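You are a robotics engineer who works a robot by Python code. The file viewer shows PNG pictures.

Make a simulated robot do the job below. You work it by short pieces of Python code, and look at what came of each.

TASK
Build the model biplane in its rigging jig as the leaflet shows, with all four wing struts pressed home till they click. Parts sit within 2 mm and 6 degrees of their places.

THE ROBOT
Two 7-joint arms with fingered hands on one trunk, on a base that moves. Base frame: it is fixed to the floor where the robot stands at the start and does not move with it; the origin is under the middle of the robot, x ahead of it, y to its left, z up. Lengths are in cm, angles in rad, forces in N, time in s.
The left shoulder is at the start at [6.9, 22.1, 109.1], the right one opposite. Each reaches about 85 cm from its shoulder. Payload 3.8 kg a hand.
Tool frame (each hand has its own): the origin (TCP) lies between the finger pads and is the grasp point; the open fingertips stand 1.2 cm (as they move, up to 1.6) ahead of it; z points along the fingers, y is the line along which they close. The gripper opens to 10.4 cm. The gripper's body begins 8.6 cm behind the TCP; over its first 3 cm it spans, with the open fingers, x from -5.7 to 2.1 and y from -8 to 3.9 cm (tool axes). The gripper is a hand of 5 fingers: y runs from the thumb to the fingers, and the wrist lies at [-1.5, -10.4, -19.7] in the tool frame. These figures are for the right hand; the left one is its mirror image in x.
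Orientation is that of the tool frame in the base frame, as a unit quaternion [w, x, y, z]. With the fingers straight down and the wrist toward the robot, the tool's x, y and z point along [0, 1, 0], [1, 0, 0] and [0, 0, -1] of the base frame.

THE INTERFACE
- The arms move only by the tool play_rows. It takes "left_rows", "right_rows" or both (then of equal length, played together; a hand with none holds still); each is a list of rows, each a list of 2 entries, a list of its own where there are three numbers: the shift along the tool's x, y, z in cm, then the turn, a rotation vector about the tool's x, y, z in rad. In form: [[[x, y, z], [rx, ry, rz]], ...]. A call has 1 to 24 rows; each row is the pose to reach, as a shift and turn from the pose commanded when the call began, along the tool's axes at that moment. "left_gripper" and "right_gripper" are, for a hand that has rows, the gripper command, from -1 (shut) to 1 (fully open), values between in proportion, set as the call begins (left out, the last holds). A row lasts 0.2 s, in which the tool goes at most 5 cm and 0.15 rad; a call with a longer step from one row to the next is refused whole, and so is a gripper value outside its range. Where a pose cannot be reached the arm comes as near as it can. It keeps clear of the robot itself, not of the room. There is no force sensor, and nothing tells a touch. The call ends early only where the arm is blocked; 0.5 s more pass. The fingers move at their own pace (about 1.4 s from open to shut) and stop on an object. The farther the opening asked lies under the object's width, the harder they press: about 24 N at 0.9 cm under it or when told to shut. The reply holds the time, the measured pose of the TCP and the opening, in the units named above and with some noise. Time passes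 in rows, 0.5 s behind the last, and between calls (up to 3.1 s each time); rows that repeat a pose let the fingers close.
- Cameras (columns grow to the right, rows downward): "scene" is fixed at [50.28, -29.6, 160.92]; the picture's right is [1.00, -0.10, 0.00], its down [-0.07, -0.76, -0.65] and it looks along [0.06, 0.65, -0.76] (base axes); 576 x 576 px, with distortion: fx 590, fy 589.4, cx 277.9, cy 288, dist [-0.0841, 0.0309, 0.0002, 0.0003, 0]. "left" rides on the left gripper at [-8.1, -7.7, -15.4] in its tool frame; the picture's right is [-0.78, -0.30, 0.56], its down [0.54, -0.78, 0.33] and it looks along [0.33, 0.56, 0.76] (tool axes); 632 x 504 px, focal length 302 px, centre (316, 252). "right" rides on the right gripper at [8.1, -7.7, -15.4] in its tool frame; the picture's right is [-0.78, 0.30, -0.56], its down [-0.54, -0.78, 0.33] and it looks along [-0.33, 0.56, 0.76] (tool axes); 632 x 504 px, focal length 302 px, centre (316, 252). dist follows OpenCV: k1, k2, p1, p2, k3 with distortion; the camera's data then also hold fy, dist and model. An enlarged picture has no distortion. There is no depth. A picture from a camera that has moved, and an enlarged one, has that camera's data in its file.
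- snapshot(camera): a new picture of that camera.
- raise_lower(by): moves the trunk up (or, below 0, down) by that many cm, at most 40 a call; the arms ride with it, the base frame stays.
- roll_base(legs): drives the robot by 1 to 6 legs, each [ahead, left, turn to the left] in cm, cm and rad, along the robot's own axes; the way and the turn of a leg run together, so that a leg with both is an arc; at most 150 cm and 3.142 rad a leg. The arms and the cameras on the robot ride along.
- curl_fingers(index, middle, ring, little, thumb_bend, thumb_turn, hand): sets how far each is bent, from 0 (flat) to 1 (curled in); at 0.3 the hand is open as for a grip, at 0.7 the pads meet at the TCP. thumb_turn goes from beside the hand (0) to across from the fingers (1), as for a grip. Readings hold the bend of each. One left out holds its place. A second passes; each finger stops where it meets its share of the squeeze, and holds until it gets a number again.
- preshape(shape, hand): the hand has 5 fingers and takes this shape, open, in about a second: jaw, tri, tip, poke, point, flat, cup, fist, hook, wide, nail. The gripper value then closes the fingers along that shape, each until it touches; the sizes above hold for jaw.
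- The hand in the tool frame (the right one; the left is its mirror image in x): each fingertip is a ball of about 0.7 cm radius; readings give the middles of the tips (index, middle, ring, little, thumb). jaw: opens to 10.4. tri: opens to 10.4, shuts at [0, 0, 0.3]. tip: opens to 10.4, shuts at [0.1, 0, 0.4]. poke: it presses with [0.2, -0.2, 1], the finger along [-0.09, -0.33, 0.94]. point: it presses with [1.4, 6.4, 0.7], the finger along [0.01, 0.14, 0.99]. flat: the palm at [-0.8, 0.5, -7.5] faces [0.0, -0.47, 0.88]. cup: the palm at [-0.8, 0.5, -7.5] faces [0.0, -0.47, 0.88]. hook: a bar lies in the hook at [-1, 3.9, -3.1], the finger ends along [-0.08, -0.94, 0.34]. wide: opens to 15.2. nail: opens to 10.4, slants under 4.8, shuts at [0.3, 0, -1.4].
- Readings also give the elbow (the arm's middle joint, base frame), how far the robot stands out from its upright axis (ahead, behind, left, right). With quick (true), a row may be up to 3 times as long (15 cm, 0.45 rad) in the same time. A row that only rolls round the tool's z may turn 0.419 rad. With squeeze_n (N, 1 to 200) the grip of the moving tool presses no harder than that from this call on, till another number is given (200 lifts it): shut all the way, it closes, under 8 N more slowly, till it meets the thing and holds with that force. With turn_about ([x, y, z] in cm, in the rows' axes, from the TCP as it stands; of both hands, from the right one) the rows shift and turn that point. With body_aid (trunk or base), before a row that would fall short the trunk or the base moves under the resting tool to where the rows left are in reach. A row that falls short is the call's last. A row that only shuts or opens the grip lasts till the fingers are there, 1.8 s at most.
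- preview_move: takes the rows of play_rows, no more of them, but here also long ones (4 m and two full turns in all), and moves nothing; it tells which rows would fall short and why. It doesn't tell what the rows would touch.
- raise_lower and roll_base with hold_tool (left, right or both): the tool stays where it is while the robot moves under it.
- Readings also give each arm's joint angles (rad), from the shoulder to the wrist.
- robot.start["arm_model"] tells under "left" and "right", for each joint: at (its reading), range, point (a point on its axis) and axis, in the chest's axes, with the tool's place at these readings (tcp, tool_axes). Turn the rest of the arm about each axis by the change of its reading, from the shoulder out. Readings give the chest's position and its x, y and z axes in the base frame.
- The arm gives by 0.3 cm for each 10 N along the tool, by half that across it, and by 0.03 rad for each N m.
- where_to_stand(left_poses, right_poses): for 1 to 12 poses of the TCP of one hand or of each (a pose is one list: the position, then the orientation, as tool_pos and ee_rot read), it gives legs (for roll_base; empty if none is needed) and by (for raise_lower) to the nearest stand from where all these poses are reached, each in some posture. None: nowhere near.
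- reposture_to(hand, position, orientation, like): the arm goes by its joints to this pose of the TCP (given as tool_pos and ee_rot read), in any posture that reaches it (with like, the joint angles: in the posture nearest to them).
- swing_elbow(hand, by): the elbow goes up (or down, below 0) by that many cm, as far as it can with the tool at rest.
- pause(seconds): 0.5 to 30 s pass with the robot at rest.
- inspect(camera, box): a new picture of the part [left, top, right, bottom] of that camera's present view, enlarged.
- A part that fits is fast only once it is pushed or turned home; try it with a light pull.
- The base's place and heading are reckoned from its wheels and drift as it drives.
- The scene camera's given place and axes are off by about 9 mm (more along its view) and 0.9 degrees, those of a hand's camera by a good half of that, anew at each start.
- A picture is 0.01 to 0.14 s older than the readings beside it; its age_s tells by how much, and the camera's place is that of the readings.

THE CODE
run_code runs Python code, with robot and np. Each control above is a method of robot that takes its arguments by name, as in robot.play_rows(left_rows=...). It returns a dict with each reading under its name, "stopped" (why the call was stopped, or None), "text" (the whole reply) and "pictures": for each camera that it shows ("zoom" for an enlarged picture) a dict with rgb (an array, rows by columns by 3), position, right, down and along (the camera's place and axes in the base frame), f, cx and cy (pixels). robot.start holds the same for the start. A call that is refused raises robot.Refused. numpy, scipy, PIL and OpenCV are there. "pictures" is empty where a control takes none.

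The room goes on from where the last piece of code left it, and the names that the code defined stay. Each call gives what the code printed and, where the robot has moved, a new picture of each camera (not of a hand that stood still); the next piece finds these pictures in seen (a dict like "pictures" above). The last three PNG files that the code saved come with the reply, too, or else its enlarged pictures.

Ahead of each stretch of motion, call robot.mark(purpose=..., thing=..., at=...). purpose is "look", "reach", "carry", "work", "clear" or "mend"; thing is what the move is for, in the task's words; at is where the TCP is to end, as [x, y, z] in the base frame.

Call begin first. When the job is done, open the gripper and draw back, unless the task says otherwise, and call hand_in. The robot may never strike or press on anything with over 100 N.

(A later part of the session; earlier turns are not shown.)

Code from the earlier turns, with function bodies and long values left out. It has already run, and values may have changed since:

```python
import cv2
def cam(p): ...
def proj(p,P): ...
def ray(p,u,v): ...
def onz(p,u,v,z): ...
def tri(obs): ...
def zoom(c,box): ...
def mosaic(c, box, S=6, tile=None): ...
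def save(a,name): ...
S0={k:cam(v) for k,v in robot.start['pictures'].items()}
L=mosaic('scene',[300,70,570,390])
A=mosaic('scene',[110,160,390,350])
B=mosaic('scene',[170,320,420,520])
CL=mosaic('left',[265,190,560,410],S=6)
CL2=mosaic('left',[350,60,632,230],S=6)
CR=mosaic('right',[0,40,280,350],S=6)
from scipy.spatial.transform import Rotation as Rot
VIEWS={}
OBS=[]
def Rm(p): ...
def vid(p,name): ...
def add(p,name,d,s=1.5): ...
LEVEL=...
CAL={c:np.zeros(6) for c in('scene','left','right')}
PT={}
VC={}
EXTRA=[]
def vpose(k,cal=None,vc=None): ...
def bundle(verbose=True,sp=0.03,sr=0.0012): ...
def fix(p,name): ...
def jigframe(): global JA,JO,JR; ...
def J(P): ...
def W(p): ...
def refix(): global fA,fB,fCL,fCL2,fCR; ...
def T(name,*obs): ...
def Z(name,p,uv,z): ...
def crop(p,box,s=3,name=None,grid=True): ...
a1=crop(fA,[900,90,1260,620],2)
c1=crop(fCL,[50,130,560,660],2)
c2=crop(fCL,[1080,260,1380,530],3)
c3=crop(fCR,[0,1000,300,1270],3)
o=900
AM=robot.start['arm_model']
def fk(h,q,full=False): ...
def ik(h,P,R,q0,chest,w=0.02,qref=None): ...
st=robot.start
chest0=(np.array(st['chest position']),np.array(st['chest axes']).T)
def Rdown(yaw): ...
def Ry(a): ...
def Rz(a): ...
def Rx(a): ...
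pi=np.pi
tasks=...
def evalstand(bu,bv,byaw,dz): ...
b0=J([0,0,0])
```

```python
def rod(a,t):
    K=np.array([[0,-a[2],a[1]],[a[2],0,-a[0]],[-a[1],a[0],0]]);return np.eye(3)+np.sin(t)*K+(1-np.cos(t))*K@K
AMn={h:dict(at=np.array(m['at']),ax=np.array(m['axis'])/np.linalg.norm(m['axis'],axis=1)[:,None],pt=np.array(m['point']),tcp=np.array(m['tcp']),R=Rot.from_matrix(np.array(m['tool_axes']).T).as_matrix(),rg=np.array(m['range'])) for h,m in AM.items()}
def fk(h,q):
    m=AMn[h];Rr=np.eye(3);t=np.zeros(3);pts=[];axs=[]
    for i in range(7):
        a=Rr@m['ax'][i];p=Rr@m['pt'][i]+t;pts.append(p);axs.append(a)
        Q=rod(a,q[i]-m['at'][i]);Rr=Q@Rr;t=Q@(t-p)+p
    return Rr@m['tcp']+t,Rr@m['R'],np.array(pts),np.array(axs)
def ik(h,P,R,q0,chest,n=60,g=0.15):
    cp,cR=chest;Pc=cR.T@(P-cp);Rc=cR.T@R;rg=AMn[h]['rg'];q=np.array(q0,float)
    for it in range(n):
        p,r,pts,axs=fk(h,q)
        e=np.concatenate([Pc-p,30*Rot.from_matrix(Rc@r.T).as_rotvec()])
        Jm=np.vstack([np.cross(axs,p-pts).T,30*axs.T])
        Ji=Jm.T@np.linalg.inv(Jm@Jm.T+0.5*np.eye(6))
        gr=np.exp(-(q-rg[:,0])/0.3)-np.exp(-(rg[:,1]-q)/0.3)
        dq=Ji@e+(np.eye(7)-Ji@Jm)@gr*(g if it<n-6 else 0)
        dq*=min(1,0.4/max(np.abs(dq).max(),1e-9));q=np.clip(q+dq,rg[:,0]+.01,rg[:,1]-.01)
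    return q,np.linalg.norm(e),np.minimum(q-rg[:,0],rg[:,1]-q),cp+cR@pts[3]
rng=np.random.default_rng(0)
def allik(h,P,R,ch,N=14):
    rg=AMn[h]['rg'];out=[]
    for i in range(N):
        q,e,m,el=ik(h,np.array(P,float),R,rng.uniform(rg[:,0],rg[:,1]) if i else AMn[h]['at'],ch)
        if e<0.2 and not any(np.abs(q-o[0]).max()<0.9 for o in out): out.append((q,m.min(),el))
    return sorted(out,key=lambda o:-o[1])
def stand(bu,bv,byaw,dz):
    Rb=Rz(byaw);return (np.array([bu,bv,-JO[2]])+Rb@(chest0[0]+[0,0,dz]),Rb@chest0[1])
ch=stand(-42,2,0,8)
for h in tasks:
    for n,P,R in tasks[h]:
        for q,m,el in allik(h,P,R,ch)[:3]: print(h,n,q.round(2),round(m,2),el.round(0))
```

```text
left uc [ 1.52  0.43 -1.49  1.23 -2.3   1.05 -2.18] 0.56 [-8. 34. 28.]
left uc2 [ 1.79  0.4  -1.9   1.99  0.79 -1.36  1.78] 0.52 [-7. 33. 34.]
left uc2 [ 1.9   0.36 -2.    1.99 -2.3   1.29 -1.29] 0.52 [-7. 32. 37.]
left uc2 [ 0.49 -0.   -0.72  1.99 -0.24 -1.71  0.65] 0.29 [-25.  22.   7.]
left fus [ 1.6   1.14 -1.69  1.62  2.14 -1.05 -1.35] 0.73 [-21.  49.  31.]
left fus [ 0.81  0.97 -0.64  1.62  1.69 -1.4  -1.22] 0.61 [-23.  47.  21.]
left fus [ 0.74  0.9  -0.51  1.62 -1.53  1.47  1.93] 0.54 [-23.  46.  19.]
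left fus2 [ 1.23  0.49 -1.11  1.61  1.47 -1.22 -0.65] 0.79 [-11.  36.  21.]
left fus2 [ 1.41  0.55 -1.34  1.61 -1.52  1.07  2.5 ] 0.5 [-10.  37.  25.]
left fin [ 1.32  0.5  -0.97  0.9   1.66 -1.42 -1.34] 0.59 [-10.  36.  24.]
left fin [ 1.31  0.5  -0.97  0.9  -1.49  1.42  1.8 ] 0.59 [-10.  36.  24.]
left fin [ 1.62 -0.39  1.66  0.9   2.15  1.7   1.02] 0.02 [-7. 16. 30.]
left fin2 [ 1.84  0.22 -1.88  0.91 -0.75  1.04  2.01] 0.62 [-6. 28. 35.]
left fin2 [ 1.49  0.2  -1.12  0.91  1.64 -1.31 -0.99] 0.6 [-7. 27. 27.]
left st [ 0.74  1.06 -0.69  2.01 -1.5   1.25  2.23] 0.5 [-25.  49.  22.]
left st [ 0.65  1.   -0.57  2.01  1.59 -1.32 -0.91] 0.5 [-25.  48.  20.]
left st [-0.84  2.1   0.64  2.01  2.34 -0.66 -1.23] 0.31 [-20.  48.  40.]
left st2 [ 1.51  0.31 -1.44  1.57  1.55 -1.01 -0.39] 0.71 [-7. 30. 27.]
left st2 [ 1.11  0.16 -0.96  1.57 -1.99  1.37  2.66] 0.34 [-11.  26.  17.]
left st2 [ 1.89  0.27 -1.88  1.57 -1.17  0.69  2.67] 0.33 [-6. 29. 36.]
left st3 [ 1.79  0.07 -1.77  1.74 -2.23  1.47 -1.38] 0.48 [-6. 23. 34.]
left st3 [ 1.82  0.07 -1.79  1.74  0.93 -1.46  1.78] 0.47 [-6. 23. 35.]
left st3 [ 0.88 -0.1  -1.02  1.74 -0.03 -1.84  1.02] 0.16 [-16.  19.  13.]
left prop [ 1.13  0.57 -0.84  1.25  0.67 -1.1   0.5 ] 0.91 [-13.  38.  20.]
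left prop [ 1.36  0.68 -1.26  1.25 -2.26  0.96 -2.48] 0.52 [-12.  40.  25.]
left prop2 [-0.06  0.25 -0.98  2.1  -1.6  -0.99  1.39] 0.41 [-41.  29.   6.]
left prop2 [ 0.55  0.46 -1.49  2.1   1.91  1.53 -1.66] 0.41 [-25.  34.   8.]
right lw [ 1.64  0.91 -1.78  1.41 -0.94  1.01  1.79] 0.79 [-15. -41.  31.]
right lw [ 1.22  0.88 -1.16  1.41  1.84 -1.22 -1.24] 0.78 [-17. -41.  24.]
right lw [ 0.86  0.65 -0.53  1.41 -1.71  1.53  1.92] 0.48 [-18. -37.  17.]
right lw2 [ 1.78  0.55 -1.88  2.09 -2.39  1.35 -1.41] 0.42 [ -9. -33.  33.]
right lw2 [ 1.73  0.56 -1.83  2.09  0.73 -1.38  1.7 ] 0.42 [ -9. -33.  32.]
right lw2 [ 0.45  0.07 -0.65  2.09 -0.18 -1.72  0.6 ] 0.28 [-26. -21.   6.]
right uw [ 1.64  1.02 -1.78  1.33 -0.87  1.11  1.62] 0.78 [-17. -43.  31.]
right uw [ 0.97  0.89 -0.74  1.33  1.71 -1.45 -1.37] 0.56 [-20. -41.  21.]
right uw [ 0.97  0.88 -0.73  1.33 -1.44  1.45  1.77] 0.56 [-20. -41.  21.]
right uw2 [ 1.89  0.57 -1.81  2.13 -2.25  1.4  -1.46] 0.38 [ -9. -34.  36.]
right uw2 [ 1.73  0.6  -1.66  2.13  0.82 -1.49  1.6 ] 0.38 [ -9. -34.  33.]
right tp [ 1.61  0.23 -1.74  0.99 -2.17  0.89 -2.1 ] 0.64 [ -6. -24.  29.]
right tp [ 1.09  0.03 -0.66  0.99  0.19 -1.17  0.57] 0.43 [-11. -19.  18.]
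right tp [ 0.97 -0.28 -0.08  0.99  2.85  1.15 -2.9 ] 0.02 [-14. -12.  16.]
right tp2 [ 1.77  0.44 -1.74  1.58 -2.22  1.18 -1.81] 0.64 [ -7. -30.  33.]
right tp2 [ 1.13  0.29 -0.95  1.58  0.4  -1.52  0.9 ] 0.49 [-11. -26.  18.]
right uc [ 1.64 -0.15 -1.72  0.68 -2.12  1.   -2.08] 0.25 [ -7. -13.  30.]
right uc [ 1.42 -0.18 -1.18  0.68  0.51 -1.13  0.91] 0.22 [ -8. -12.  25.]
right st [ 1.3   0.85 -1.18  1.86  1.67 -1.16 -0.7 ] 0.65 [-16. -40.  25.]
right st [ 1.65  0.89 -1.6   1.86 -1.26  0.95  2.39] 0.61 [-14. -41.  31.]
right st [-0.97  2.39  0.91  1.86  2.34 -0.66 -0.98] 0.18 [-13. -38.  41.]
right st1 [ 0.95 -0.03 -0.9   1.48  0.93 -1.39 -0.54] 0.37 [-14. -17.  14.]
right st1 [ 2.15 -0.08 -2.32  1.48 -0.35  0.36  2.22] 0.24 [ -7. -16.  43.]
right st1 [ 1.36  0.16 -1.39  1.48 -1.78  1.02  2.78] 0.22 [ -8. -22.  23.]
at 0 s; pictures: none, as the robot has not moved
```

```python
tasks['left']=[t for t in tasks['left'] if t[0] not in('prop45','prop2','st3')]+[('pr_thumbdown',[-0.5,0,6.3],Ry(-pi/2)@Rdown(0)),('pr_thumbup',[-0.5,0,6.3],Rx(pi)@Ry(-pi/2)@Rdown(0))]
tasks['right']=[t for t in tasks['right'] if t[0] not in('uc','st1')]
qF=np.array([0.9,0.5,-0.8,1.5,0.8,-1.3,0.2])
for bu,bv,dz in[(-42,2,0),(-42,2,8),(-44,2,4),(-44,2,10),(-42,2,14),(-46,2,4)]:
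    ch=stand(bu,bv,0,dz);print(bu,bv,dz)
    for h in tasks:
        out=[]
        for n,P,R in tasks[h]:
            q,e,m,el=ik(h,np.array(P,float),R,qF,ch);out.append(f"{n}:{e:.0f}/J{m.argmin()+1} {m.min():.2f}")
        print('  ',h,' | '.join(out))
ch=stand(-43,2,0,8)
for n,P,R in tasks['left'][-2:]:
    for q,m,el in allik('left',P,R,ch,20)[:4]: print(n,q.round(2),round(m,2),el.round(0))
print('cabinet',J(onz(S0['scene'],192,200,0)),J(onz(S0['scene'],100,240,0)))
ll=crop(fix(L,'scene'),[0,0,1620,1920],1)
print('leaf top?',tri([(fix(S0['scene'],'scene'),395,81),(fix(S0['left'],'left'),181,158)]))
print(J(tri([(fix(S0['scene'],'scene'),395,81),(fix(S0['left'],'left'),181,158)])[0]))
```

```text
-42 2 0
   left uc:0/J6 0.66 | uc2:0/J6 0.33 | fus:0/J6 0.57 | fus2:0/J6 0.70 | fin:0/J6 0.51 | fin2:0/J6 0.59 | st:0/J4 0.45 | st2:0/J2 0.67 | prop:0/J6 0.75 | pr_thumbdown:0/J4 0.60 | pr_thumbup:0/J4 0.22
   right lw:0/J6 0.59 | lw2:0/J6 0.34 | uw:0/J6 0.52 | uw2:0/J4 0.37 | tp:0/J2 0.62 | tp2:0/J6 0.48 | st:0/J4 0.63
-42 2 8
   left uc:0/J2 0.74 | uc2:0/J6 0.32 | fus:0/J6 0.67 | fus2:0/J6 0.78 | fin:0/J6 0.59 | fin2:0/J2 0.59 | st:0/J4 0.50 | st2:0/J2 0.66 | prop:0/J6 0.90 | pr_thumbdown:0/J6 0.61 | pr_thumbup:0/J6 0.17
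   right lw:0/J6 0.67 | lw2:0/J6 0.35 | uw:0/J6 0.60 | uw2:0/J6 0.33 | tp:0/J2 0.58 | tp2:0/J6 0.55 | st:0/J4 0.65
-44 2 4
   left uc:0/J2 0.71 | uc2:0/J6 0.34 | fus:0/J6 0.60 | fus2:0/J6 0.73 | fin:0/J6 0.53 | fin2:0/J2 0.51 | st:0/J4 0.55 | st2:0/J2 0.64 | prop:0/J6 0.85 | pr_thumbdown:0/J6 0.71 | pr_thumbup:0/J6 0.24
   right lw:0/J6 0.61 | lw2:0/J6 0.35 | uw:0/J6 0.54 | uw2:0/J6 0.37 | tp:0/J2 0.54 | tp2:0/J6 0.54 | st:0/J6 0.68
-44 2 10
   left uc:0/J2 0.67 | uc2:0/J6 0.39 | fus:0/J6 0.67 | fus2:0/J6 0.79 | fin:0/J6 0.58 | fin2:0/J2 0.49 | st:0/J4 0.61 | st2:0/J2 0.63 | prop:0/J2 0.88 | pr_thumbdown:0/J6 0.59 | pr_thumbup:0/J6 0.24
   right lw:0/J6 0.67 | lw2:0/J6 0.41 | uw:0/J6 0.60 | uw2:0/J6 0.35 | tp:0/J2 0.48 | tp2:0/J6 0.61 | st:0/J6 0.74
-42 2 14
   left uc:0/J2 0.70 | uc2:0/J6 0.43 | fus:0/J6 0.74 | fus2:0/J6 0.85 | fin:0/J6 0.64 | fin2:0/J2 0.56 | st:0/J4 0.59 | st2:0/J2 0.65 | prop:0/J2 0.91 | pr_thumbdown:0/J6 0.50 | pr_thumbup:0/J6 0.27
   right lw:0/J6 0.73 | lw2:0/J6 0.45 | uw:0/J6 0.66 | uw2:0/J6 0.35 | tp:0/J2 0.51 | tp2:0/J6 0.64 | st:0/J4 0.71
-46 2 4
   left uc:0/J2 0.64 | uc2:0/J6 0.37 | fus:0/J6 0.58 | fus2:0/J6 0.73 | fin:0/J4 0.43 | fin2:0/J4 0.32 | st:0/J4 0.63 | st2:0/J2 0.61 | prop:0/J2 0.86 | pr_thumbdown:0/J2 0.71 | pr_thumbup:0/J6 0.27
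   right lw:0/J6 0.59 | lw2:0/J6 0.38 | uw:0/J6 0.52 | uw2:0/J6 0.38 | tp:0/J2 0.45 | tp2:0/J6 0.57 | st:0/J6 0.67
pr_thumbdown [ 0.39  0.34 -1.33  1.61 -2.   -1.48  1.94] 0.52 [-30.  31.   6.]
pr_thumbdown [-0.11  0.03 -0.72  1.61  0.46  1.11 -0.83] 0.44 [-43.  23.   6.]
pr_thumbup [ 0.14  0.1  -1.01  2.15  2.39  1.46  0.87] 0.36 [-36.  25.   5.]
pr_thumbup [ 1.86  0.02 -2.2   2.15 -2.58  1.64  2.38] 0.28 [-7. 22. 35.]
pr_thumbup [ 1.47  0.24 -1.95  2.15  0.24 -1.8  -1.14] 0.21 [-9. 28. 24.]
pr_thumbup [-0.39 -0.34 -0.77  2.15 -1.03 -0.97 -2.68] 0.07 [-49.  13.  11.]
cabinet [ 34.2529 126.2405 -82.849 ] [ -6.0171 118.8288 -82.849 ]
leaf top? (array([ 79.9365,  60.3294, 108.3886]), [0.06337814615856674, 0.06337814615858024])
[47.7433 18.5698 25.5396]
at 0 s; pictures: none, as the robot has not moved
```

```python
LAST={}
def upd(r):
    for k,v in r.items():
        if k not in('pictures','text'): LAST[k]=v
    if r.get('stopped'): print('STOPPED:',r['stopped'])
    return r
def pose(h):
    q=LAST[h+'_ee_rot'];return np.array(LAST[h+'_tool_pos'],float),Rot.from_quat([q[1],q[2],q[3],q[0]]).as_matrix()
def quat(R):
    q=Rot.from_matrix(R).as_quat();return [float(q[3]),float(q[0]),float(q[1]),float(q[2])]
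def fl(a): return [float(round(x,4)) for x in a]
upd(robot.start)
d=W([-43,2,0])[:2];th=JA
V=np.array([[np.sin(th)/th,-(1-np.cos(th))/th],[(1-np.cos(th))/th,np.sin(th)/th]])
al=np.linalg.solve(V,d);print(d,al)
robot.mark(purpose='reach',thing='undercarriage',at=fl(W([27.1,10.9,4])))
r=upd(robot.roll_base(legs=[[float(al[0]),float(al[1]),float(th)]]))
r=upd(robot.raise_lower(by=8));print(r['text'])
```

```text
[-0.7582 15.6387] [ 1.7911 15.6239]
clock: 3.7
left_tool_pos: [19.76, 64.78, 124.05]
left_ee_rot: [-0.002, 0.583, 0.812, -0.003]
left_grip_width: 10.36
left_shape: jaw
left_bend: [0.3, 0.3, 0.3, 0.3, 0.3, 0.97]
left_fingertips: [[-0.59, 5.79, 0.31], [1.04, 5.91, 0.44], [2.82, 5.95, -0.06], [4.36, 5.7, -1.9], [0.02, -5.88, 0.24]]
left_joint angles: [0.625, 1.48, 0.428, 1.997, 1.616, -1.881, 0.408]
left_elbow: [-10.6, 66.2, 117.94]
right_tool_pos: [38.52, 33.32, 120.48]
right_ee_rot: [-0.001, 0.581, 0.814, -0.003]
right_grip_width: 10.36
right_shape: jaw
right_bend: [0.3, 0.3, 0.3, 0.3, 0.3, 0.97]
right_fingertips: [[0.57, 5.81, 0.29], [-1.06, 5.87, 0.42], [-2.8, 5.9, -0.03], [-4.39, 5.69, -1.89], [0.04, -5.89, 0.18]]
right_joint angles: [2.091, 0.311, -1.304, 1.766, -1.754, 1.803, -1.738]
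right_elbow: [36.75, -1.74, 129.79]
trunk travel left (down, up): [-25.5, 20.1]
robot x, y, heading: [-0.96, 15.54, 0.328]
stands out: [50.6, 36.1, 57.8, 35.2]
chest position: [-0.55, 15.56, 118.21]
chest axes: [[0.9406, 0.3211, -0.1101], [-0.3231, 0.9464, -0.0002], [0.1042, 0.0357, 0.9939]]
at 4 s; pictures: scene, right, left
```

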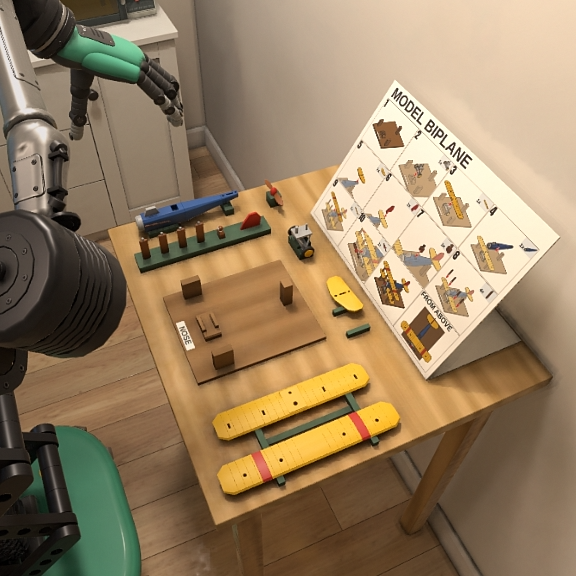

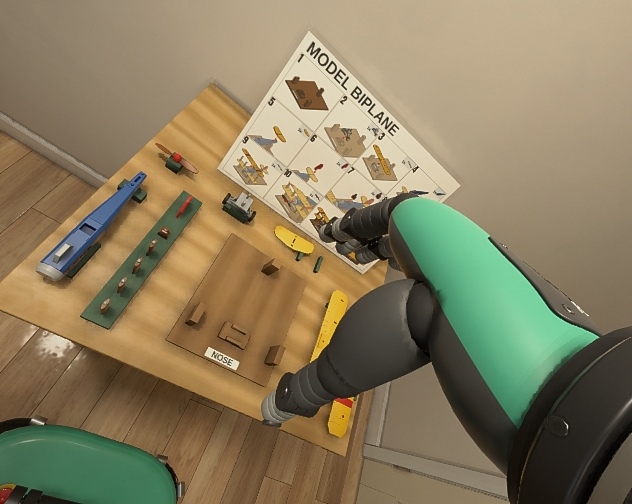

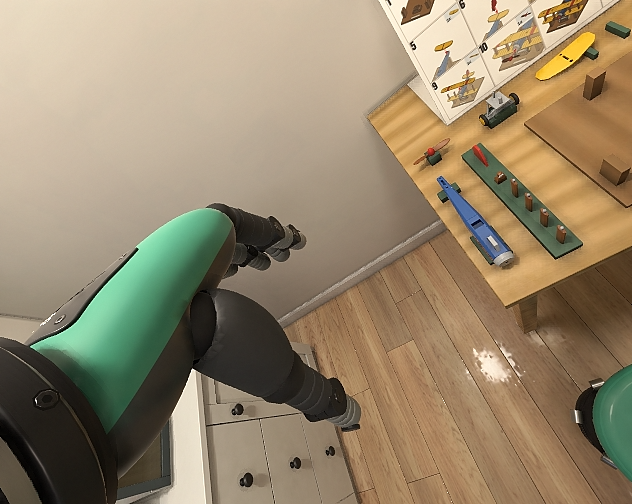

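```python
for k in VIEWS: VIEWS[k]['old']=k[0]!='scene'
G=np.zeros(3)
def vpose(k,cal=None,vc=None,g=None):
    v=VIEWS[k];c=(cal or CAL)[v['name']]
    if vc is None: vc=VC.get(k,np.zeros(6))
    c=c+vc;t=np.linalg.norm(c[3:])+1e-12
    p,R=v['p']+v['R']@c[:3], v['R']@rod(c[3:]/t,t)
    if v.get('old'):
        g=G if g is None else g;Q=rod([0,0,1],g[2]);p=Q@p+[g[0],g[1],0];R=Q@R
    return p,R
def bundle(verbose=True,sp=0.03,sr=0.0012):
    global G
    names=sorted({o[1] for o in OBS});ks=[k for k in VIEWS if k[0]!='scene' and any(o[0]==k for o in OBS)]
    ni={n:i for i,n in enumerate(names)};cs=['scene','left','right'];ki={k:i for i,k in enumerate(ks)}
    allk=list({o[0] for o in OBS});ai={k:i for i,k in enumerate(allk)}
    ov=np.array([ai[o[0]] for o in OBS]);op=np.array([ni[o[1]] for o in OBS]);oxy=np.array([o[2:4] for o in OBS]);osig=np.array([o[4] for o in OBS])
    x0=np.concatenate([CAL[c] for c in cs]+[G]+[VC.get(k,np.zeros(6)) for k in ks]+[PT[n] for n in names])
    o1=21+6*len(ks);P0=np.array([PT[n] for n in names])
    lev=[[ni[n] for n in g if n in ni] for g in LEVEL];lev=[g for g in lev if len(g)>1]
    def unpack(x): return {c:x[6*i:6*i+6] for i,c in enumerate(cs)},x[18:21],x[21:o1].reshape(-1,6),x[o1:].reshape(-1,3)
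    def f(x):
        cal,g,vc,P=unpack(x)
        pr=[vpose(k,cal,vc[ki[k]] if k in ki else np.zeros(6),g) for k in allk]
        pp=np.array([a for a,b in pr]);RR=np.array([b for a,b in pr])
        q=np.einsum('nij,ni->nj',RR[ov],P[op]-pp[ov])
        e=(q[:,:2]/q[:,2:]-oxy)/osig[:,None]
        e=e/(1+(e**2).sum(1,keepdims=True)/4)**0.35
        res=[e.ravel(),cal['scene']/np.array([.5,.5,.8,.009,.009,.009]),cal['left']/np.array([.3]*3+[.005]*3),cal['right']/np.array([.3]*3+[.005]*3),g/[.5,.5,.01],(vc/np.array([sp]*3+[sr]*3)).ravel(),(P-P0).ravel()/3]
        for gg in lev: res.append((P[gg,2]-P[gg,2].mean())/0.015)
        for ex in EXTRA: res.append(np.atleast_1d(ex(cal,{n:P[i] for n,i in ni.items()})))
        return np.concatenate(res)
    s=least_squares(f,x0,x_scale='jac',max_nfev=25,ftol=1e-5)
    cal,g,vc,P=unpack(s.x);G=g.copy()
    for c in cs: CAL[c]=cal[c].copy()
    for k in ks: VC[k]=vc[ki[k]].copy()
    for n in names: PT[n]=P[ni[n]].copy()
    e=np.linalg.norm(s.fun[:2*len(OBS)].reshape(-1,2),axis=1);jigframe()
    if verbose:
        sd=np.sqrt(np.diag(np.linalg.pinv(s.jac.T@s.jac)))
        print('rms',np.sqrt((e**2).mean()).round(2),'bad',[(o[0][0],o[1],round(float(x),1)) for o,x in zip(OBS,e) if x>2.0])
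        for i,c in enumerate(cs): print(c,CAL[c].round(4),'sd',sd[6*i:6*i+6].round(4))
        print('G',G,'JO',JO,JA,'last vc',[VC[k].round(4) for k in ks[-2:]])
def circ(r,n=24,z=0): 
    t=np.linspace(0,2*pi,n+1);return [np.stack([r*np.cos(t),r*np.sin(t),0*t+z],1)]
def rect(a,b): return [np.array([[-a,-b,0],[a,-b,0],[a,b,0],[-a,b,0],[-a,-b,0]])/2]
def corner(su,sv,lu=1.,lv=1.): return [np.array([[su*lu,0,0],[0,0,0],[0,sv*lv,0]])]
SH={}
def addbox(pre,u0,u1,v0,v1,z,which=('nl','nr','fl','fr'),L=1.2):
    ns=[]
    for w in which:
        n=pre+w;u=u0 if w[0]=='n' else u1;v=v1 if w[1]=='l' else v0
        if n not in PT: PT[n]=W([u,v,z])
        SH[n]=corner(1 if w[0]=='n' else -1,-1 if w[1]=='l' else 1,min(L,u1-u0),min(L,v1-v0));ns.append(n)
    LEVEL.append(ns)
addbox('TP_',18.4,19.96,-.87,.87,5);addbox('PL_',3.35,6.52,7.15,8.3,3.94);addbox('PR_',3.35,6.5,-8.27,-7.12,3.94)
addbox('H',-1.9,23.78,16.89,20.78,.68);addbox('R2',25.42,29.7,-10.73,-10.01,.4)
LEVEL.append(['PL_nl','PL_nr','PL_fl','PR_nl'])
print([Z('lab',fCL,uv,0.01) for uv in[(1260,573),(1309,608),(1489,424),(1436,391)]])
SH.update(JNL=corner(1,-1,1.5,1.5),JNR=corner(1,1,1.5,1.5),JFL=corner(-1,-1,1.5,1.5),JFR=corner(-1,1,1.5,1.5))
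for uv in[(1171,1116),(1198,1116),(1094,1092),(1113,1092),(1053,1497),(1092,1502),(1089,1517),(1051,1511),(1385,1594),(1406,1594)]: Z('h',fCR,uv,1.04)
for uv in[(609,379),(635,379),(647,307),(665,307),(641,321),(656,325),(638,363),(624,358)]: Z('t',fCR,uv,.5)
```

```text
lab [1.78 3.03 0.01]
lab [0.43 3.02 0.01]
lab [ 0.39 -2.91  0.01]
lab [ 1.75 -2.92  0.01]
[array([1.7838, 3.0327, 0.01  ]), array([0.4288, 3.0158, 0.01  ]), array([ 0.3877, -2.9091,  0.01  ]), array([ 1.7494, -2.9165,  0.01  ])]
h [ 11.96 -18.7    1.04]
h [ 12.18 -19.32   1.04]
h [ 12.   -16.83   1.04]
h [ 12.15 -17.25   1.04]
h [  1.81 -18.08   1.04]
h [  1.86 -18.92   1.04]
h [  1.51 -18.93   1.04]
h [  1.49 -18.11   1.04]
h [  0.95 -26.04   1.04]
h [  1.04 -26.56   1.04]
t [27.26 -2.37  0.5 ]
t [27.58 -2.83  0.5 ]
t [29.88 -2.45  0.5 ]
t [30.12 -2.77  0.5 ]
t [29.38 -2.46  0.5 ]
t [29.45 -2.76  0.5 ]
t [28.09 -2.75  0.5 ]
t [28.06 -2.46  0.5 ]
at 4 s; pictures: none, as the robot has not moved
```

```python
from scipy.ndimage import map_coordinates
addbox('LB',0.41,1.77,-2.92,3.02,0.01)
addbox('CF',6.03,6.5,-1.33,1.4,1.81,which=('fl','fr'));addbox('CN',3.76,4.24,-1.33,1.4,1.81,which=('nl','nr'))
SH['lwB']=circ(.33);SH['lwS']=circ(.23)
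for i in '1234': SH['lw'+i]=rect(.33,.84);SH['uw'+i]=circ(.27)
SH['tpB']=circ(.28);SH['tpS']=circ(.2)
def samples(p,P,polys,R=None,step=2.0):
    R=JR if R is None else R;pts=[];nr=[]
    for pl in polys:
        uv=proj(p,P+pl@R.T)
        for a,b in zip(uv[:-1],uv[1:]):
            l=np.linalg.norm(b-a);n=max(1,int(l/step));t=(np.arange(n)+.5)/n
            pts.append(a+t[:,None]*(b-a));nr.append(np.tile([(a-b)[1]/l,(b-a)[0]/l],(n,1)))
    return np.concatenate(pts),np.concatenate(nr)
def grads(p):
    if 'gx' not in p:
        g=cv2.GaussianBlur(np.log(p['rgb'].astype(np.float32)+25),(0,0),0.9)
        p['gx']=cv2.Sobel(g,-1,1,0)/8;p['gy']=cv2.Sobel(g,-1,0,1)/8
    return p['gx'],p['gy']
def measure(p,P,polys,rad=12,R=None):
    gx,gy=grads(p);pts,nr=samples(p,P,polys,R);n=2*rad+1
    sc=np.zeros((n,n),np.float32)
    for (x,y),(a,b) in zip(pts,nr):
        X=cv2.getRectSubPix(gx,(n,n),(float(x),float(y)));Y=cv2.getRectSubPix(gy,(n,n),(float(x),float(y)))
        sc+=np.sqrt(np.maximum(np.linalg.norm(a*X+b*Y,axis=2)-0.7*np.linalg.norm(-b*X+a*Y,axis=2),0))
    sc/=len(pts);yy,xx=np.mgrid[-rad:rad+1,-rad:rad+1]
    i,j=np.unravel_index((sc*(1-0.2*(xx**2+yy**2)/rad**2)).argmax(),sc.shape)
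    if i in(0,n-1) or j in(0,n-1): return proj(p,P)[0]+[j-rad,i-rad],0
    dx=np.clip(0.5*(sc[i,j-1]-sc[i,j+1])/min(sc[i,j-1]-2*sc[i,j]+sc[i,j+1],-1e-6),-1,1);dy=np.clip(0.5*(sc[i-1,j]-sc[i+1,j])/min(sc[i-1,j]-2*sc[i,j]+sc[i+1,j],-1e-6),-1,1)
    return proj(p,P)[0]+[j-rad+dx,i-rad+dy],float(sc[i,j]/np.median(sc))
DIM={'scene':(576,576),'left':(632,504),'right':(632,504)}
def basepic(c): return cam(robot.snapshot(camera=c)['pictures'][c])
def tileat(c,base,P,S=6):
    w,h=DIM[c];b=fix(base,c);uv=proj(b,P)[0];tw,th=int(round(w/S)),int(round(h/S))
    x=int(np.clip(uv[0]-tw/2,0,w-tw));y=int(np.clip(uv[1]-th/2,0,h-th))
    return zoom(c,[x,y,x+tw,y+th])
PEND={}
def survey(c,names=None,rad=12,minq=2.0,skip=(),sheet=None,S=6,off=None):
    base=basepic(c);b=fix(base,c);w,h=DIM[c];tiles=[];out=[];cells=[]
    for n in (names or SH):
        if n in skip: continue
        P=PT[n];uv=proj(b,P)[0]
        if (P-b['position'])@b['along']<5 or not(8<uv[0]<w-8 and 8<uv[1]<h-8): continue
        t=None
        for tt in tiles:
            x,y=proj(fix(tt,c),P)[0];H_,W_=tt['rgb'].shape[:2]
            if 55<x<W_-55 and 55<y<H_-55: t=tt;break
        if t is None: t=tileat(c,base,P,S);tiles.append(t)
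        ft=fix(t,c);m,q=measure(ft,P,SH[n],rad);d=m-proj(ft,P)[0];t['gx'],t['gy']=ft['gx'],ft['gy']
        if q<minq: continue
        out.append((n,t,m,q,d))
        im=cv2.resize(cv2.getRectSubPix(t['rgb'],(50,50),(float(m[0]),float(m[1]))),None,fx=2,fy=2,interpolation=cv2.INTER_CUBIC)
        for x,y in (samples(ft,P,SH[n],step=4)[0]+d-m)*2+49.5: cv2.circle(im,(int(round(x)),int(round(y))),0,(0,255,255),-1)
        cv2.putText(im,n,(1,11),0,0.42,(255,255,255),1);cells.append(im)
    PEND[c]=out
    print(c,' '.join(f"{n}:{d[0]:.1f},{d[1]:.1f}({q:.0f})" for n,t,m,q,d in out))
    if sheet and cells:
        while len(cells)%10: cells.append(cells[0]*0)
        save(np.vstack([np.hstack(cells[i:i+10]) for i in range(0,len(cells),10)]),sheet)
def accept(c,bad=(),s=1.0):
    for n,t,m,q,d in PEND.pop(c):
        if n not in bad: add(t,c,{n:m},s)
survey('scene',rad=8,sheet='s.png');survey('left',rad=22,sheet='l.png');survey('right',rad=22,sheet='r.png')
```

```text
scene TP_nl:-0.7,-1.0(4) TP_nr:-0.9,-0.2(5) TP_fl:-1.2,-0.4(3) TP_fr:-1.0,-0.3(5) PL_nl:-0.4,-3.1(3) PL_nr:-0.1,-2.6(3) PL_fl:-0.4,-1.5(5) PL_fr:-0.3,-0.7(6) PR_nl:-0.8,-1.0(2) PR_nr:-0.8,-0.6(4) PR_fl:0.1,-1.6(4) PR_fr:-0.3,-0.6(5) Hnl:-2.1,-1.0(3) Hnr:-1.4,0.9(3) Hfl:-0.8,-1.8(4) Hfr:0.9,-0.8(4) R2nl:1.7,-0.5(3) R2nr:3.3,0.8(5) R2fl:-2.4,-3.0(4) R2fr:0.6,-0.7(5) JNL:0.4,-3.9(2) JNR:-1.4,0.3(2) JFL:0.4,-2.4(4) JFR:-0.1,-1.0(3) LBnl:-1.0,-1.5(6) LBnr:-1.2,-0.8(5) LBfl:0.0,-1.8(6) LBfr:-0.2,-1.2(5) CFfl:-0.0,-0.9(5) CFfr:0.6,0.7(4) CNnl:-1.0,-0.7(2) CNnr:-0.5,1.2(4) lwB:0.2,0.8(5) lwS:0.1,0.9(6) lw1:0.1,-0.0(5) uw1:-0.2,0.1(5) lw2:-0.0,0.1(5) uw2:0.2,0.4(5) lw3:0.2,0.7(5) uw3:-0.1,0.8(5) lw4:0.3,0.9(5) uw4:0.1,0.9(5) tpB:0.1,0.0(6) tpS:-0.2,0.1(7)
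left TP_nl:-3.8,-2.3(12) TP_nr:-2.2,-2.9(9) TP_fl:-3.4,-3.2(8) TP_fr:-2.1,-4.3(6) PL_nl:-6.7,-3.7(10) PL_fl:-1.1,-4.2(8) PL_fr:-0.8,-6.9(6) Hnl:-9.8,17.0(5) Hnr:-3.4,-1.1(5) Hfl:-2.8,-3.0(7) Hfr:-1.8,-4.9(9) R2fl:1.7,-5.2(8) R2fr:0.6,-4.7(8) JFL:-2.8,-4.1(5) tpB:-0.9,-2.8(6) tpS:-0.4,-2.9(8)
right TP_nl:-6.4,1.1(11) TP_nr:-5.9,1.7(11) TP_fl:-5.5,1.1(6) TP_fr:-5.4,0.7(4) PL_nl:-7.7,-0.9(11) PL_nr:-6.8,-0.4(8) PL_fl:-5.7,1.6(7) PL_fr:-5.8,1.9(8) PR_nl:-6.3,1.9(11) PR_nr:-5.3,2.7(7) PR_fl:-5.9,1.1(7) PR_fr:-4.9,2.3(9) Hnl:-15.7,0.6(7) Hnr:-11.0,3.0(4) Hfl:-6.1,0.7(9) Hfr:-4.1,1.0(8) R2nl:-6.8,0.7(6) R2nr:-5.2,1.2(9) R2fl:-4.6,3.3(8) R2fr:-4.4,2.6(8) JNL:-10.6,-1.6(6) JNR:-6.8,4.1(6) JFL:-7.0,-0.8(6) JFR:-4.5,3.0(4) LBnl:-7.3,2.7(18) LBnr:-6.7,3.7(13) LBfl:-6.5,1.3(20) LBfr:-6.0,2.3(17) CFfl:-7.1,0.7(7) CFfr:-12.5,18.3(6) CNnl:-8.0,1.9(6) CNnr:-6.7,2.6(5) lwS:-5.8,2.7(16) lw1:-5.1,2.8(8) lw2:-5.9,2.3(8) uw3:-3.1,0.9(2) lw4:15.5,-3.2(2) uw4:-6.2,3.4(11) tpB:-5.2,2.6(8) tpS:-5.3,2.9(9)
at 4 s; pictures: s.png, l.png, r.png
```

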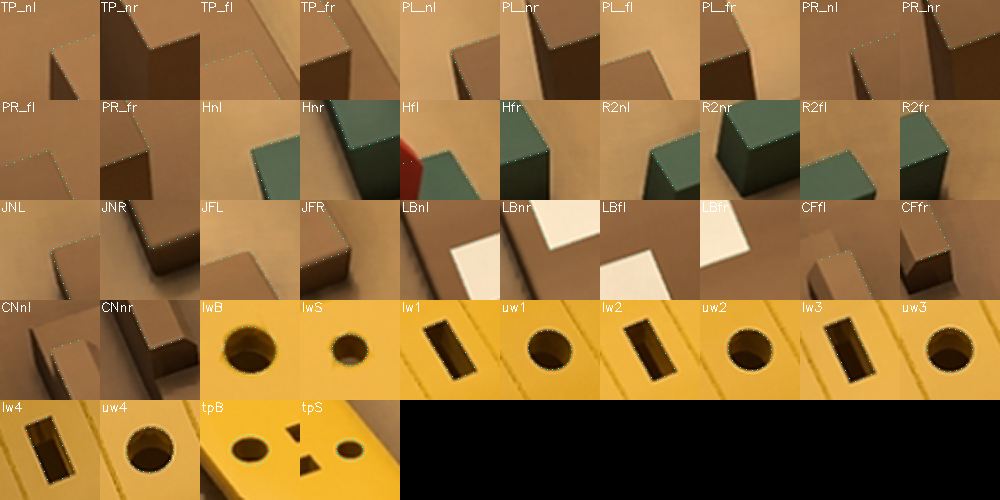

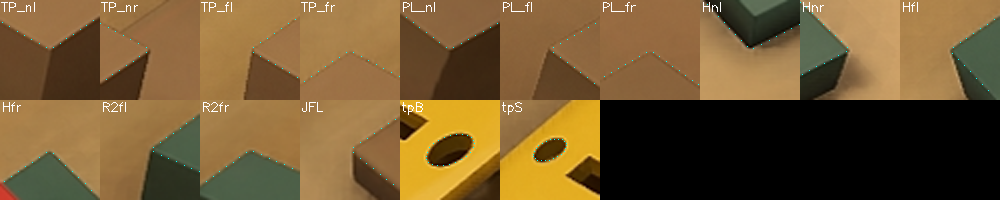

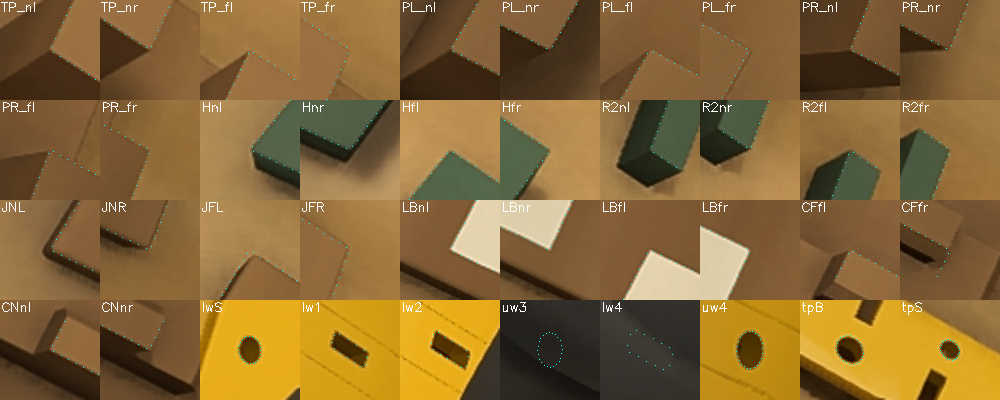

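```python
accept('scene');accept('left',['Hnl']);accept('right',['CFfr','uw3','lw4'])
def remeasure(p,c,rad=6):
    ft=fix(p,c);H_,W_=p['rgb'].shape[:2];k=vid(p,c);o=[]
    for n in SH:
        x,y=proj(ft,PT[n])[0]
        if 30<x<W_-30 and 30<y<H_-30:
            m,q=measure(ft,PT[n],SH[n],rad)
            if q>2.5:
                OBS[:]=[b for b in OBS if not(b[0]==k and b[1]==n)];add(p,c,{n:m},1.0);o.append(n)
    print(o)
remeasure(CL,'left');remeasure(CL2,'left');remeasure(CR,'right')
OBS[:]=[(k,n,x,y,s*(2.5 if n[0]=='J' else 1)) for k,n,x,y,s in OBS]
_add=add
def add(p,name,d,s=1.5):
    for n,uv in d.items(): _add(p,name,{n:uv},s*(2.5 if n[0]=='J' else 1))
def jigframe():
    global JO,JR,JA
    m=lambda pre:np.mean([PT[pre+w] for w in('nl','nr','fl','fr')],0)
    a,b,t=m('PL_'),m('PR_'),m('TP_');c=(a+b)/2;d=t-c;e=a-b
    JA=np.arctan2(d[1]-e[0],d[0]+e[1]);JR=Rz(JA);JO=c-JR@[4.93,0,0];JO[2]=m('LB')[2]-0.01
bundle();refix()
for n in PT: print(n,J(PT[n]).round(2),end='; ')
```

```text
['TP_nl', 'TP_nr', 'PL_nl', 'PL_nr', 'PL_fl', 'PL_fr', 'PR_nl', 'PR_nr', 'PR_fl', 'PR_fr', 'Hnl', 'Hfl', 'JFL', 'LBnl', 'LBnr', 'LBfl', 'LBfr', 'CFfl', 'CFfr', 'CNnl', 'CNnr']
['TP_nl', 'TP_nr', 'PR_nl', 'PR_nr', 'PR_fl', 'PR_fr', 'R2nl', 'R2fl', 'lwB', 'lwS', 'lw1', 'uw1', 'lw2', 'uw2', 'lw3', 'uw3', 'lw4', 'tpB', 'tpS']
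['TP_nl', 'TP_nr', 'TP_fl', 'TP_fr', 'PR_nl', 'PR_nr', 'PR_fl', 'PR_fr', 'R2nl', 'R2nr', 'R2fl', 'LBnr', 'LBfr', 'CFfr', 'CNnr', 'lwB', 'lwS', 'lw1', 'uw1', 'lw2', 'uw2', 'lw3', 'uw3', 'lw4', 'uw4', 'tpB', 'tpS']
rms 0.47 bad []
scene [ 0.4881 -0.5247 -0.724  -0.0049  0.0059 -0.0067] sd [0.2898 0.2454 0.4036 0.0015 0.0022 0.0024]
left [ 0.288  -0.0235 -0.2456 -0.0004  0.0015  0.0055] sd [0.2034 0.1994 0.1904 0.0021 0.0018 0.0024]
right [-0.3848 -0.1158  0.0349 -0.0078  0.0022 -0.0051] sd [0.1844 0.1814 0.1842 0.0021 0.0018 0.0024]
G [-0.071   0.0924 -0.002 ] JO [40.6219 27.4883 82.8459] 0.3211237889938424 last vc [array([ 0.0011,  0.0122,  0.0034, -0.0007,  0.0001,  0.0006]), array([ 0.0084, -0.0019,  0.0039,  0.0003,  0.0007,  0.0003])]
Hfl [23.79 20.84  0.58]; Hfr [23.78 16.89  0.58]; Hnl [-2.   20.84  0.58]; JFL [22.29  9.45 -0.05]; JFR [22.21 -9.41 -0.05]; JNL [-0.02  9.39 -0.05]; JNR [ 0.   -9.42 -0.05]; PL_fl [6.5  8.32 3.93]; PL_fr [6.51 7.17 3.93]; PR_fl [ 6.5  -7.16  3.93]; PR_fr [ 6.5  -8.33  3.93]; PR_nl [ 3.35 -7.16  3.93]; PR_nr [ 3.36 -8.33  3.93]; R2fl [ 29.72 -10.01   0.37]; R2fr [ 29.71 -10.78   0.37]; R2nl [ 25.56 -10.01   0.37]; R2nr [ 25.55 -10.78   0.37]; TP_fl [20.01  0.89  4.92]; TP_fr [20.01 -0.88  4.92]; TP_nl [18.44  0.89  4.92]; TP_nr [18.44 -0.88  4.92]; fB [17.83 26.78  3.2 ]; fS [20.4  26.79  3.2 ]; lw1 [ 22.53 -18.59   0.97]; lw2 [ 17.08 -18.59   0.97]; lw3 [  7.16 -18.6    0.97]; lw4 [  1.71 -18.6    0.97]; lwB [ 12.11 -19.09   0.98]; lwS [ 12.12 -17.11   0.98]; s1 [-0.05 18.83  5.62]; s2 [ 3.44 18.85  5.62]; s3 [ 6.92 18.84  5.62]; s4 [10.4  18.86  5.62]; tpB [27.46 -2.6   0.4 ]; tpS [30.05 -2.61  0.39]; uB [26.13 10.91  5.4 ]; uS [28.12 10.89  5.38]; uw1 [ 21.87 -26.42   0.96]; uw2 [ 16.41 -26.42   0.96]; uw3 [  6.5  -26.43   0.96]; uw4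 [  1.05 -26.44   0.96]; PL_nl [3.36 8.33 3.93]; PL_nr [3.36 7.16 3.93]; Hnr [-2.   16.88  0.58]; LBnl [0.37 2.98 0.01]; LBnr [ 0.37 -2.98  0.01]; LBfl [1.76 2.98 0.01]; LBfr [ 1.76 -2.98  0.01]; CFfl [6.52 1.39 1.74]; CFfr [ 6.52 -1.39  1.73]; CNnl [3.74 1.39 1.73]; CNnr [ 3.74 -1.39  1.73];
at 4 s; pictures: none, as the robot has not moved
```

```python
def jpose(h):
    P,R=pose(h);return J(P),JR.T@R
def chestJ(): return J(LAST['chest position']),JR.T@np.array(LAST['chest axes']).T
def show(h):
    P,R=jpose(h);y=R[:,1]
    print(h,'J',P.round(3),'yaw',round(np.arctan2(y[1],y[0]),4),'z',R[:,2].round(4),'w',LAST[h+'_grip_width'],'q',LAST[h+'_joint angles'],'t',LAST['clock'])
def tips(h):
    P,R=jpose(h);return P+np.array(LAST[h+'_fingertips'])@R.T
Pt=np.array([12.1,-18.3,13.]);Rt=Rdown(pi/2)
q,e,m,el=ik('right',Pt,Rt,[1.1,0.85,-1.0,1.4,1.7,-1.3,-1.3],chestJ());print(q,e,m,el)
robot.mark(purpose='reach',thing='lower wing',at=fl(W(Pt)))
upd(robot.preshape(shape='tri',hand='right'))
r=upd(robot.reposture_to(hand='right',position=fl(W(Pt)),orientation=quat(JR@Rt),like=fl(q)))
show('right');print(LAST['right_fingertips'],LAST['right_bend'],LAST['chest position'])
```

```text
[ 1.357   0.8129 -1.1264  1.2984  1.8877 -1.43   -1.1474] 1.1865505846722759e-13 [1.6101 1.2143 1.4392 1.2149 0.9746 0.5772 1.8545] [-17.2874 -39.6266  29.1552]
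right J [ 12.131 -18.429  12.994] yaw 1.5711 z [ 0.0017 -0.0023 -1.    ] w 10.22 q [1.363, 0.812, -1.14, 1.293, 1.894, -1.424, -1.15] t 9.6
[[0.79, 5.77, 0.35], [-0.91, 5.93, 0.39], [-2.45, -0.66, -5.47], [-3.73, -0.96, -6.08], [-0.04, -6.06, 0.2]] [0.31, 0.3, 0.95, 0.96, 0.3, 0.97] [-0.61, 15.57, 118.28]
at 10 s; pictures: scene, right
```

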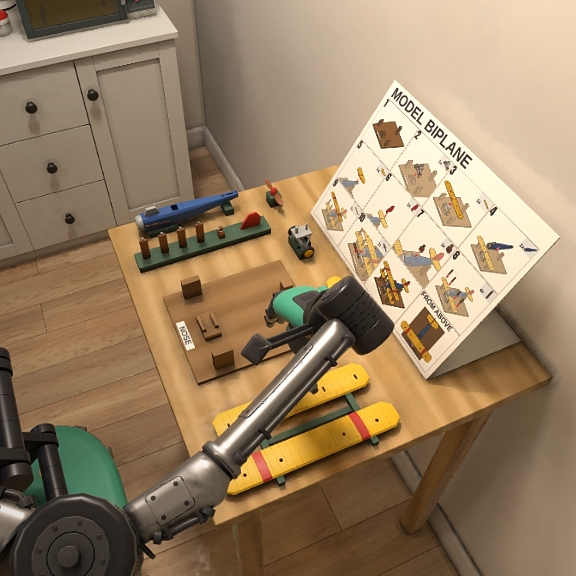

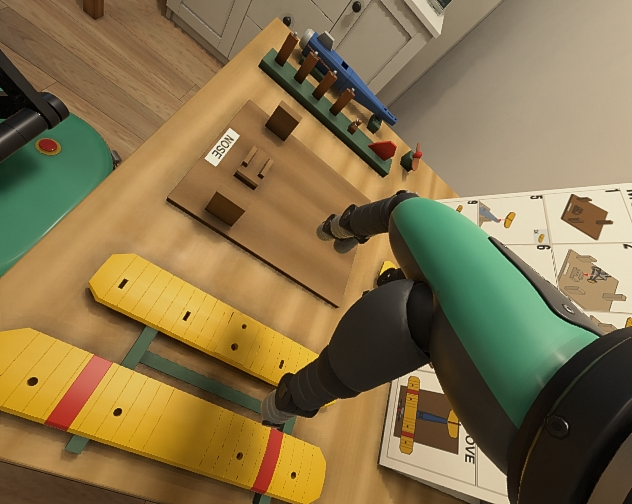

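```python
from scipy.spatial.transform import Slerp
CMD={'right':(W(Pt),JR@Rt),'left':pose('left')}
def mkpath(P0,R0,wps,v=4.0,w=0.13,blend=3.0,vend=None,n=None):
    Ps=[P0]+[np.array(a,float) for a,b in wps];Rs=[R0]+[b for a,b in wps]
    D=[];DR=[]
    for i in range(len(Ps)-1):
        sl=Slerp([0,1],Rot.from_matrix([Rs[i],Rs[i+1]]))
        L_=max(np.linalg.norm(Ps[i+1]-Ps[i]),Rot.from_matrix(Rs[i].T@Rs[i+1]).magnitude()*v/w,1e-3);k=max(8,int(L_/0.1))
        t=np.arange(k)/k;D.append(Ps[i]+t[:,None]*(Ps[i+1]-Ps[i]));DR.append(sl(t).as_quat())
    D=np.vstack(D+[Ps[-1][None]]);Q=np.vstack(DR+[Rot.from_matrix(Rs[-1]).as_quat()[None]])
    for i in range(1,len(Q)):
        if Q[i]@Q[i-1]<0: Q[i]*=-1
    X=np.hstack([D,Q]);Y=X.copy();N=len(X);b=int(blend/0.1)
    if len(wps)>1:
        for i in range(N):
            k=min(b,i,N-1-i);Y[i]=X[i-k:i+k+1].mean(0)
    RR=Rot.from_quat(Y[:,3:]);ds=np.maximum(np.linalg.norm(np.diff(Y[:,:3],axis=0),axis=1)/v,(RR[:-1].inv()*RR[1:]).magnitude()/w)+1e-9
    s=np.concatenate([[0],np.cumsum(ds)]);tot=s[-1]
    for n_ in ([n] if n else range(max(1,int(np.ceil(tot))),200)):
        k=np.arange(n_);wt=np.minimum(1,np.minimum((k+1)/2.0,(n_-k)/3.0))
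        if wt.max()/wt.sum()*tot<=1.001: break
    ss=np.cumsum(wt)/wt.sum()*tot
    Yi=np.stack([np.interp(ss,s,Y[:,j]) for j in range(7)],1)
    return [(y[:3],Rot.from_quat(y[3:]).as_matrix()) for y in Yi]
def torows(ref,poses):
    return [[fl(ref[1].T@(P-ref[0])),[float(round(x,5)) for x in Rot.from_matrix(ref[1].T@R).as_rotvec()]] for P,R in poses]
def gv(wd): return float(np.clip(wd/5.2-1,-1,1))
def plan(h,wps,rel='meas',**kw):
    ref=pose(h) if rel=='meas' else CMD[h]
    return ref,mkpath(ref[0],ref[1],[(W(a),JR@b) for a,b in wps],**kw)
def play(plans,grip={},sq=None,quiet=False):
    n=max(len(p[1]) for p in plans.values());refs={h:p[0] for h,p in plans.items()};first=True
    seq={h:p[1]+[p[1][-1]]*(n-len(p[1])) for h,p in plans.items()}
    for i in range(0,n,24):
        kw={}
        for h in plans:
            kw[h+'_rows']=torows(refs[h],seq[h][i:i+24])
            if first and grip.get(h) is not None: kw[h+'_gripper']=gv(grip[h])
        if sq and first: kw['squeeze_n']=sq
        r=upd(robot.play_rows(**kw));first=False
        for h in plans:
            e=seq[h][i:i+24][-1];c=CMD[h];CMD[h]=(c[0]+c[1]@refs[h][1].T@(e[0]-refs[h][0]),c[1]@refs[h][1].T@e[1]);refs[h]=e
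        if r.get('stopped'): print(r['text'][:400]);break
    if not quiet:
        for h in plans:
            show(h);P,R=pose(h);print('   rows',n,'meas-cmd',(JR.T@(P-CMD[h][0])).round(3),(JR.T@Rot.from_matrix(R@CMD[h][1].T).as_rotvec()).round(4))
    return r
def go(h,wps,grip=None,sq=None,rel='meas',**kw): return play({h:plan(h,wps,rel,**kw)},{h:grip},sq)
def prev(h,wps,**kw):
    ref,ps=plan(h,wps,**kw);k=int(np.ceil(len(ps)/24));ps=ps[::-1][::k][::-1]
    print(len(ps),robot.preview_move(**{h+'_rows':torows(ref,ps)})['text'])
wp=[([22,17,17],Rdown(0)),([27.1,10.9,10],Rdown(0))]
prev('left',wp)
robot.mark(purpose='reach',thing='undercarriage',at=fl(W([27.1,10.9,4.1])))
upd(robot.preshape(shape='tri',hand='left'))
r=go('left',wp,grip=5.0);print(LAST['left_fingertips'])
```

```text
16 every row is in reach
left fingertips at the last pose, as now bent (base frame): [[68.6, 47.6, 92.6], [68.2, 49.3, 92.5], [67.7, 50.9, 92.9], [67.0, 52.2, 94.8], [57.3, 44.5, 92.7]]
left J [27.102 10.831  9.864] yaw 0.0043 z [-0.0028  0.0004 -1.    ] w 4.98 q [1.269, 0.218, -0.923, 1.002, 0.569, -1.229, 0.604] t 14.7
   rows 16 meas-cmd [ 0.018 -0.085 -0.136] [0.0005 0.0028 0.0043]
[[-0.96, 3.18, 0.37], [0.82, 3.23, 0.41], [2.53, -0.77, -5.47], [3.62, -0.77, -6.13], [-0.03, -3.26, 0.27]]
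at 15 s; pictures: scene, left
```

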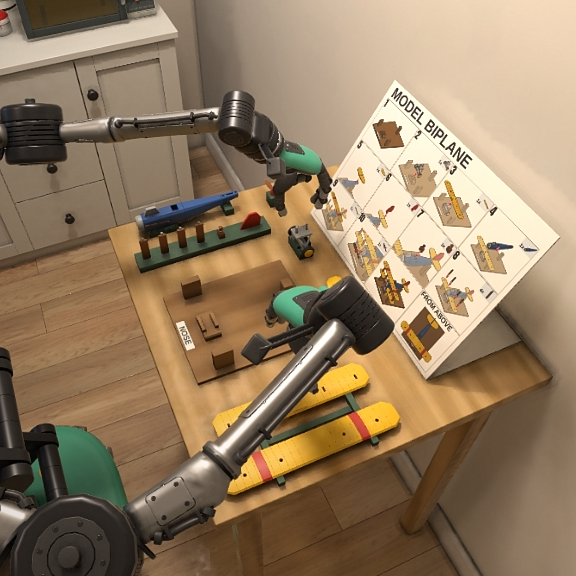

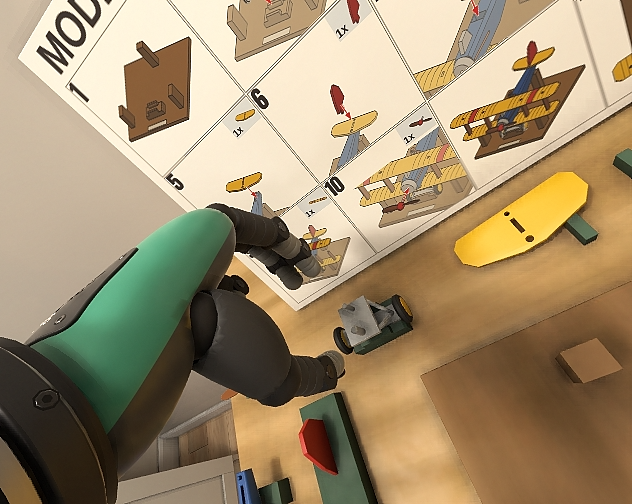

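```python
addbox('UP',25.58,28.7,9.62,12.18,3.95)
survey('scene',['UPnl','UPnr','UPfl','UPfr'],rad=8)
survey('left',rad=20,minq=3,sheet='l.png');survey('right',rad=20,minq=3,sheet='r.png')
def look(c,P,S=6,name=None):
    t=fix(tileat(c,basepic(c),W(P),S),c)
    if name: save(t,name)
    return t
def hcat(ims,name):
    ims=[i['rgb'] if isinstance(i,dict) else i for i in ims];H_=max(i.shape[0] for i in ims)
    save(np.hstack([np.pad(i,((0,H_-i.shape[0]),(0,0),(0,0))) for i in ims]),name)
v1=look('scene',[27,10.9,9]);v2=look('left',[27,10.9,3])
hcat([v1,v2],'v.png')
```

```text
scene UPnl:-1.3,-0.7(3) UPnr:-0.7,-0.1(2) UPfl:0.3,-1.0(2) UPfr:0.6,-1.0(3)
left TP_nl:-19.3,-6.8(4) TP_nr:-4.4,-12.2(7) TP_fl:-17.2,-4.1(4) TP_fr:-2.9,-9.9(8) R2fl:12.7,-7.3(9) JFL:1.4,-5.1(5) tpB:17.3,-10.1(8) tpS:16.2,-8.0(10) UPnr:9.4,4.2(5) UPfl:19.0,-12.2(7) UPfr:18.4,-12.2(11)
right PL_nl:16.1,-18.1(15) PL_fl:17.9,-15.9(11) PL_fr:-9.0,-17.1(9) Hnr:-16.9,15.9(7) Hfl:-16.3,11.2(7) Hfr:-17.2,12.3(15) JNL:-17.9,-8.1(4) JFR:-15.0,-10.4(3) LBnr:-0.5,-14.0(7) CFfr:-15.2,-17.3(7) CNnl:-5.9,18.6(7) CNnr:-19.1,-12.3(13) lw2:-12.9,11.9(7) lw3:-3.9,0.2(8) uw3:0.0,-15.1(4) lw4:5.2,-0.8(7) uw4:-5.0,-4.1(3) tpB:13.3,-15.8(4) UPnl:-18.2,13.2(7) UPnr:-12.9,-16.2(3) UPfl:-11.0,3.9(4)
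at 15 s; pictures: l.png, r.png, v.png
```

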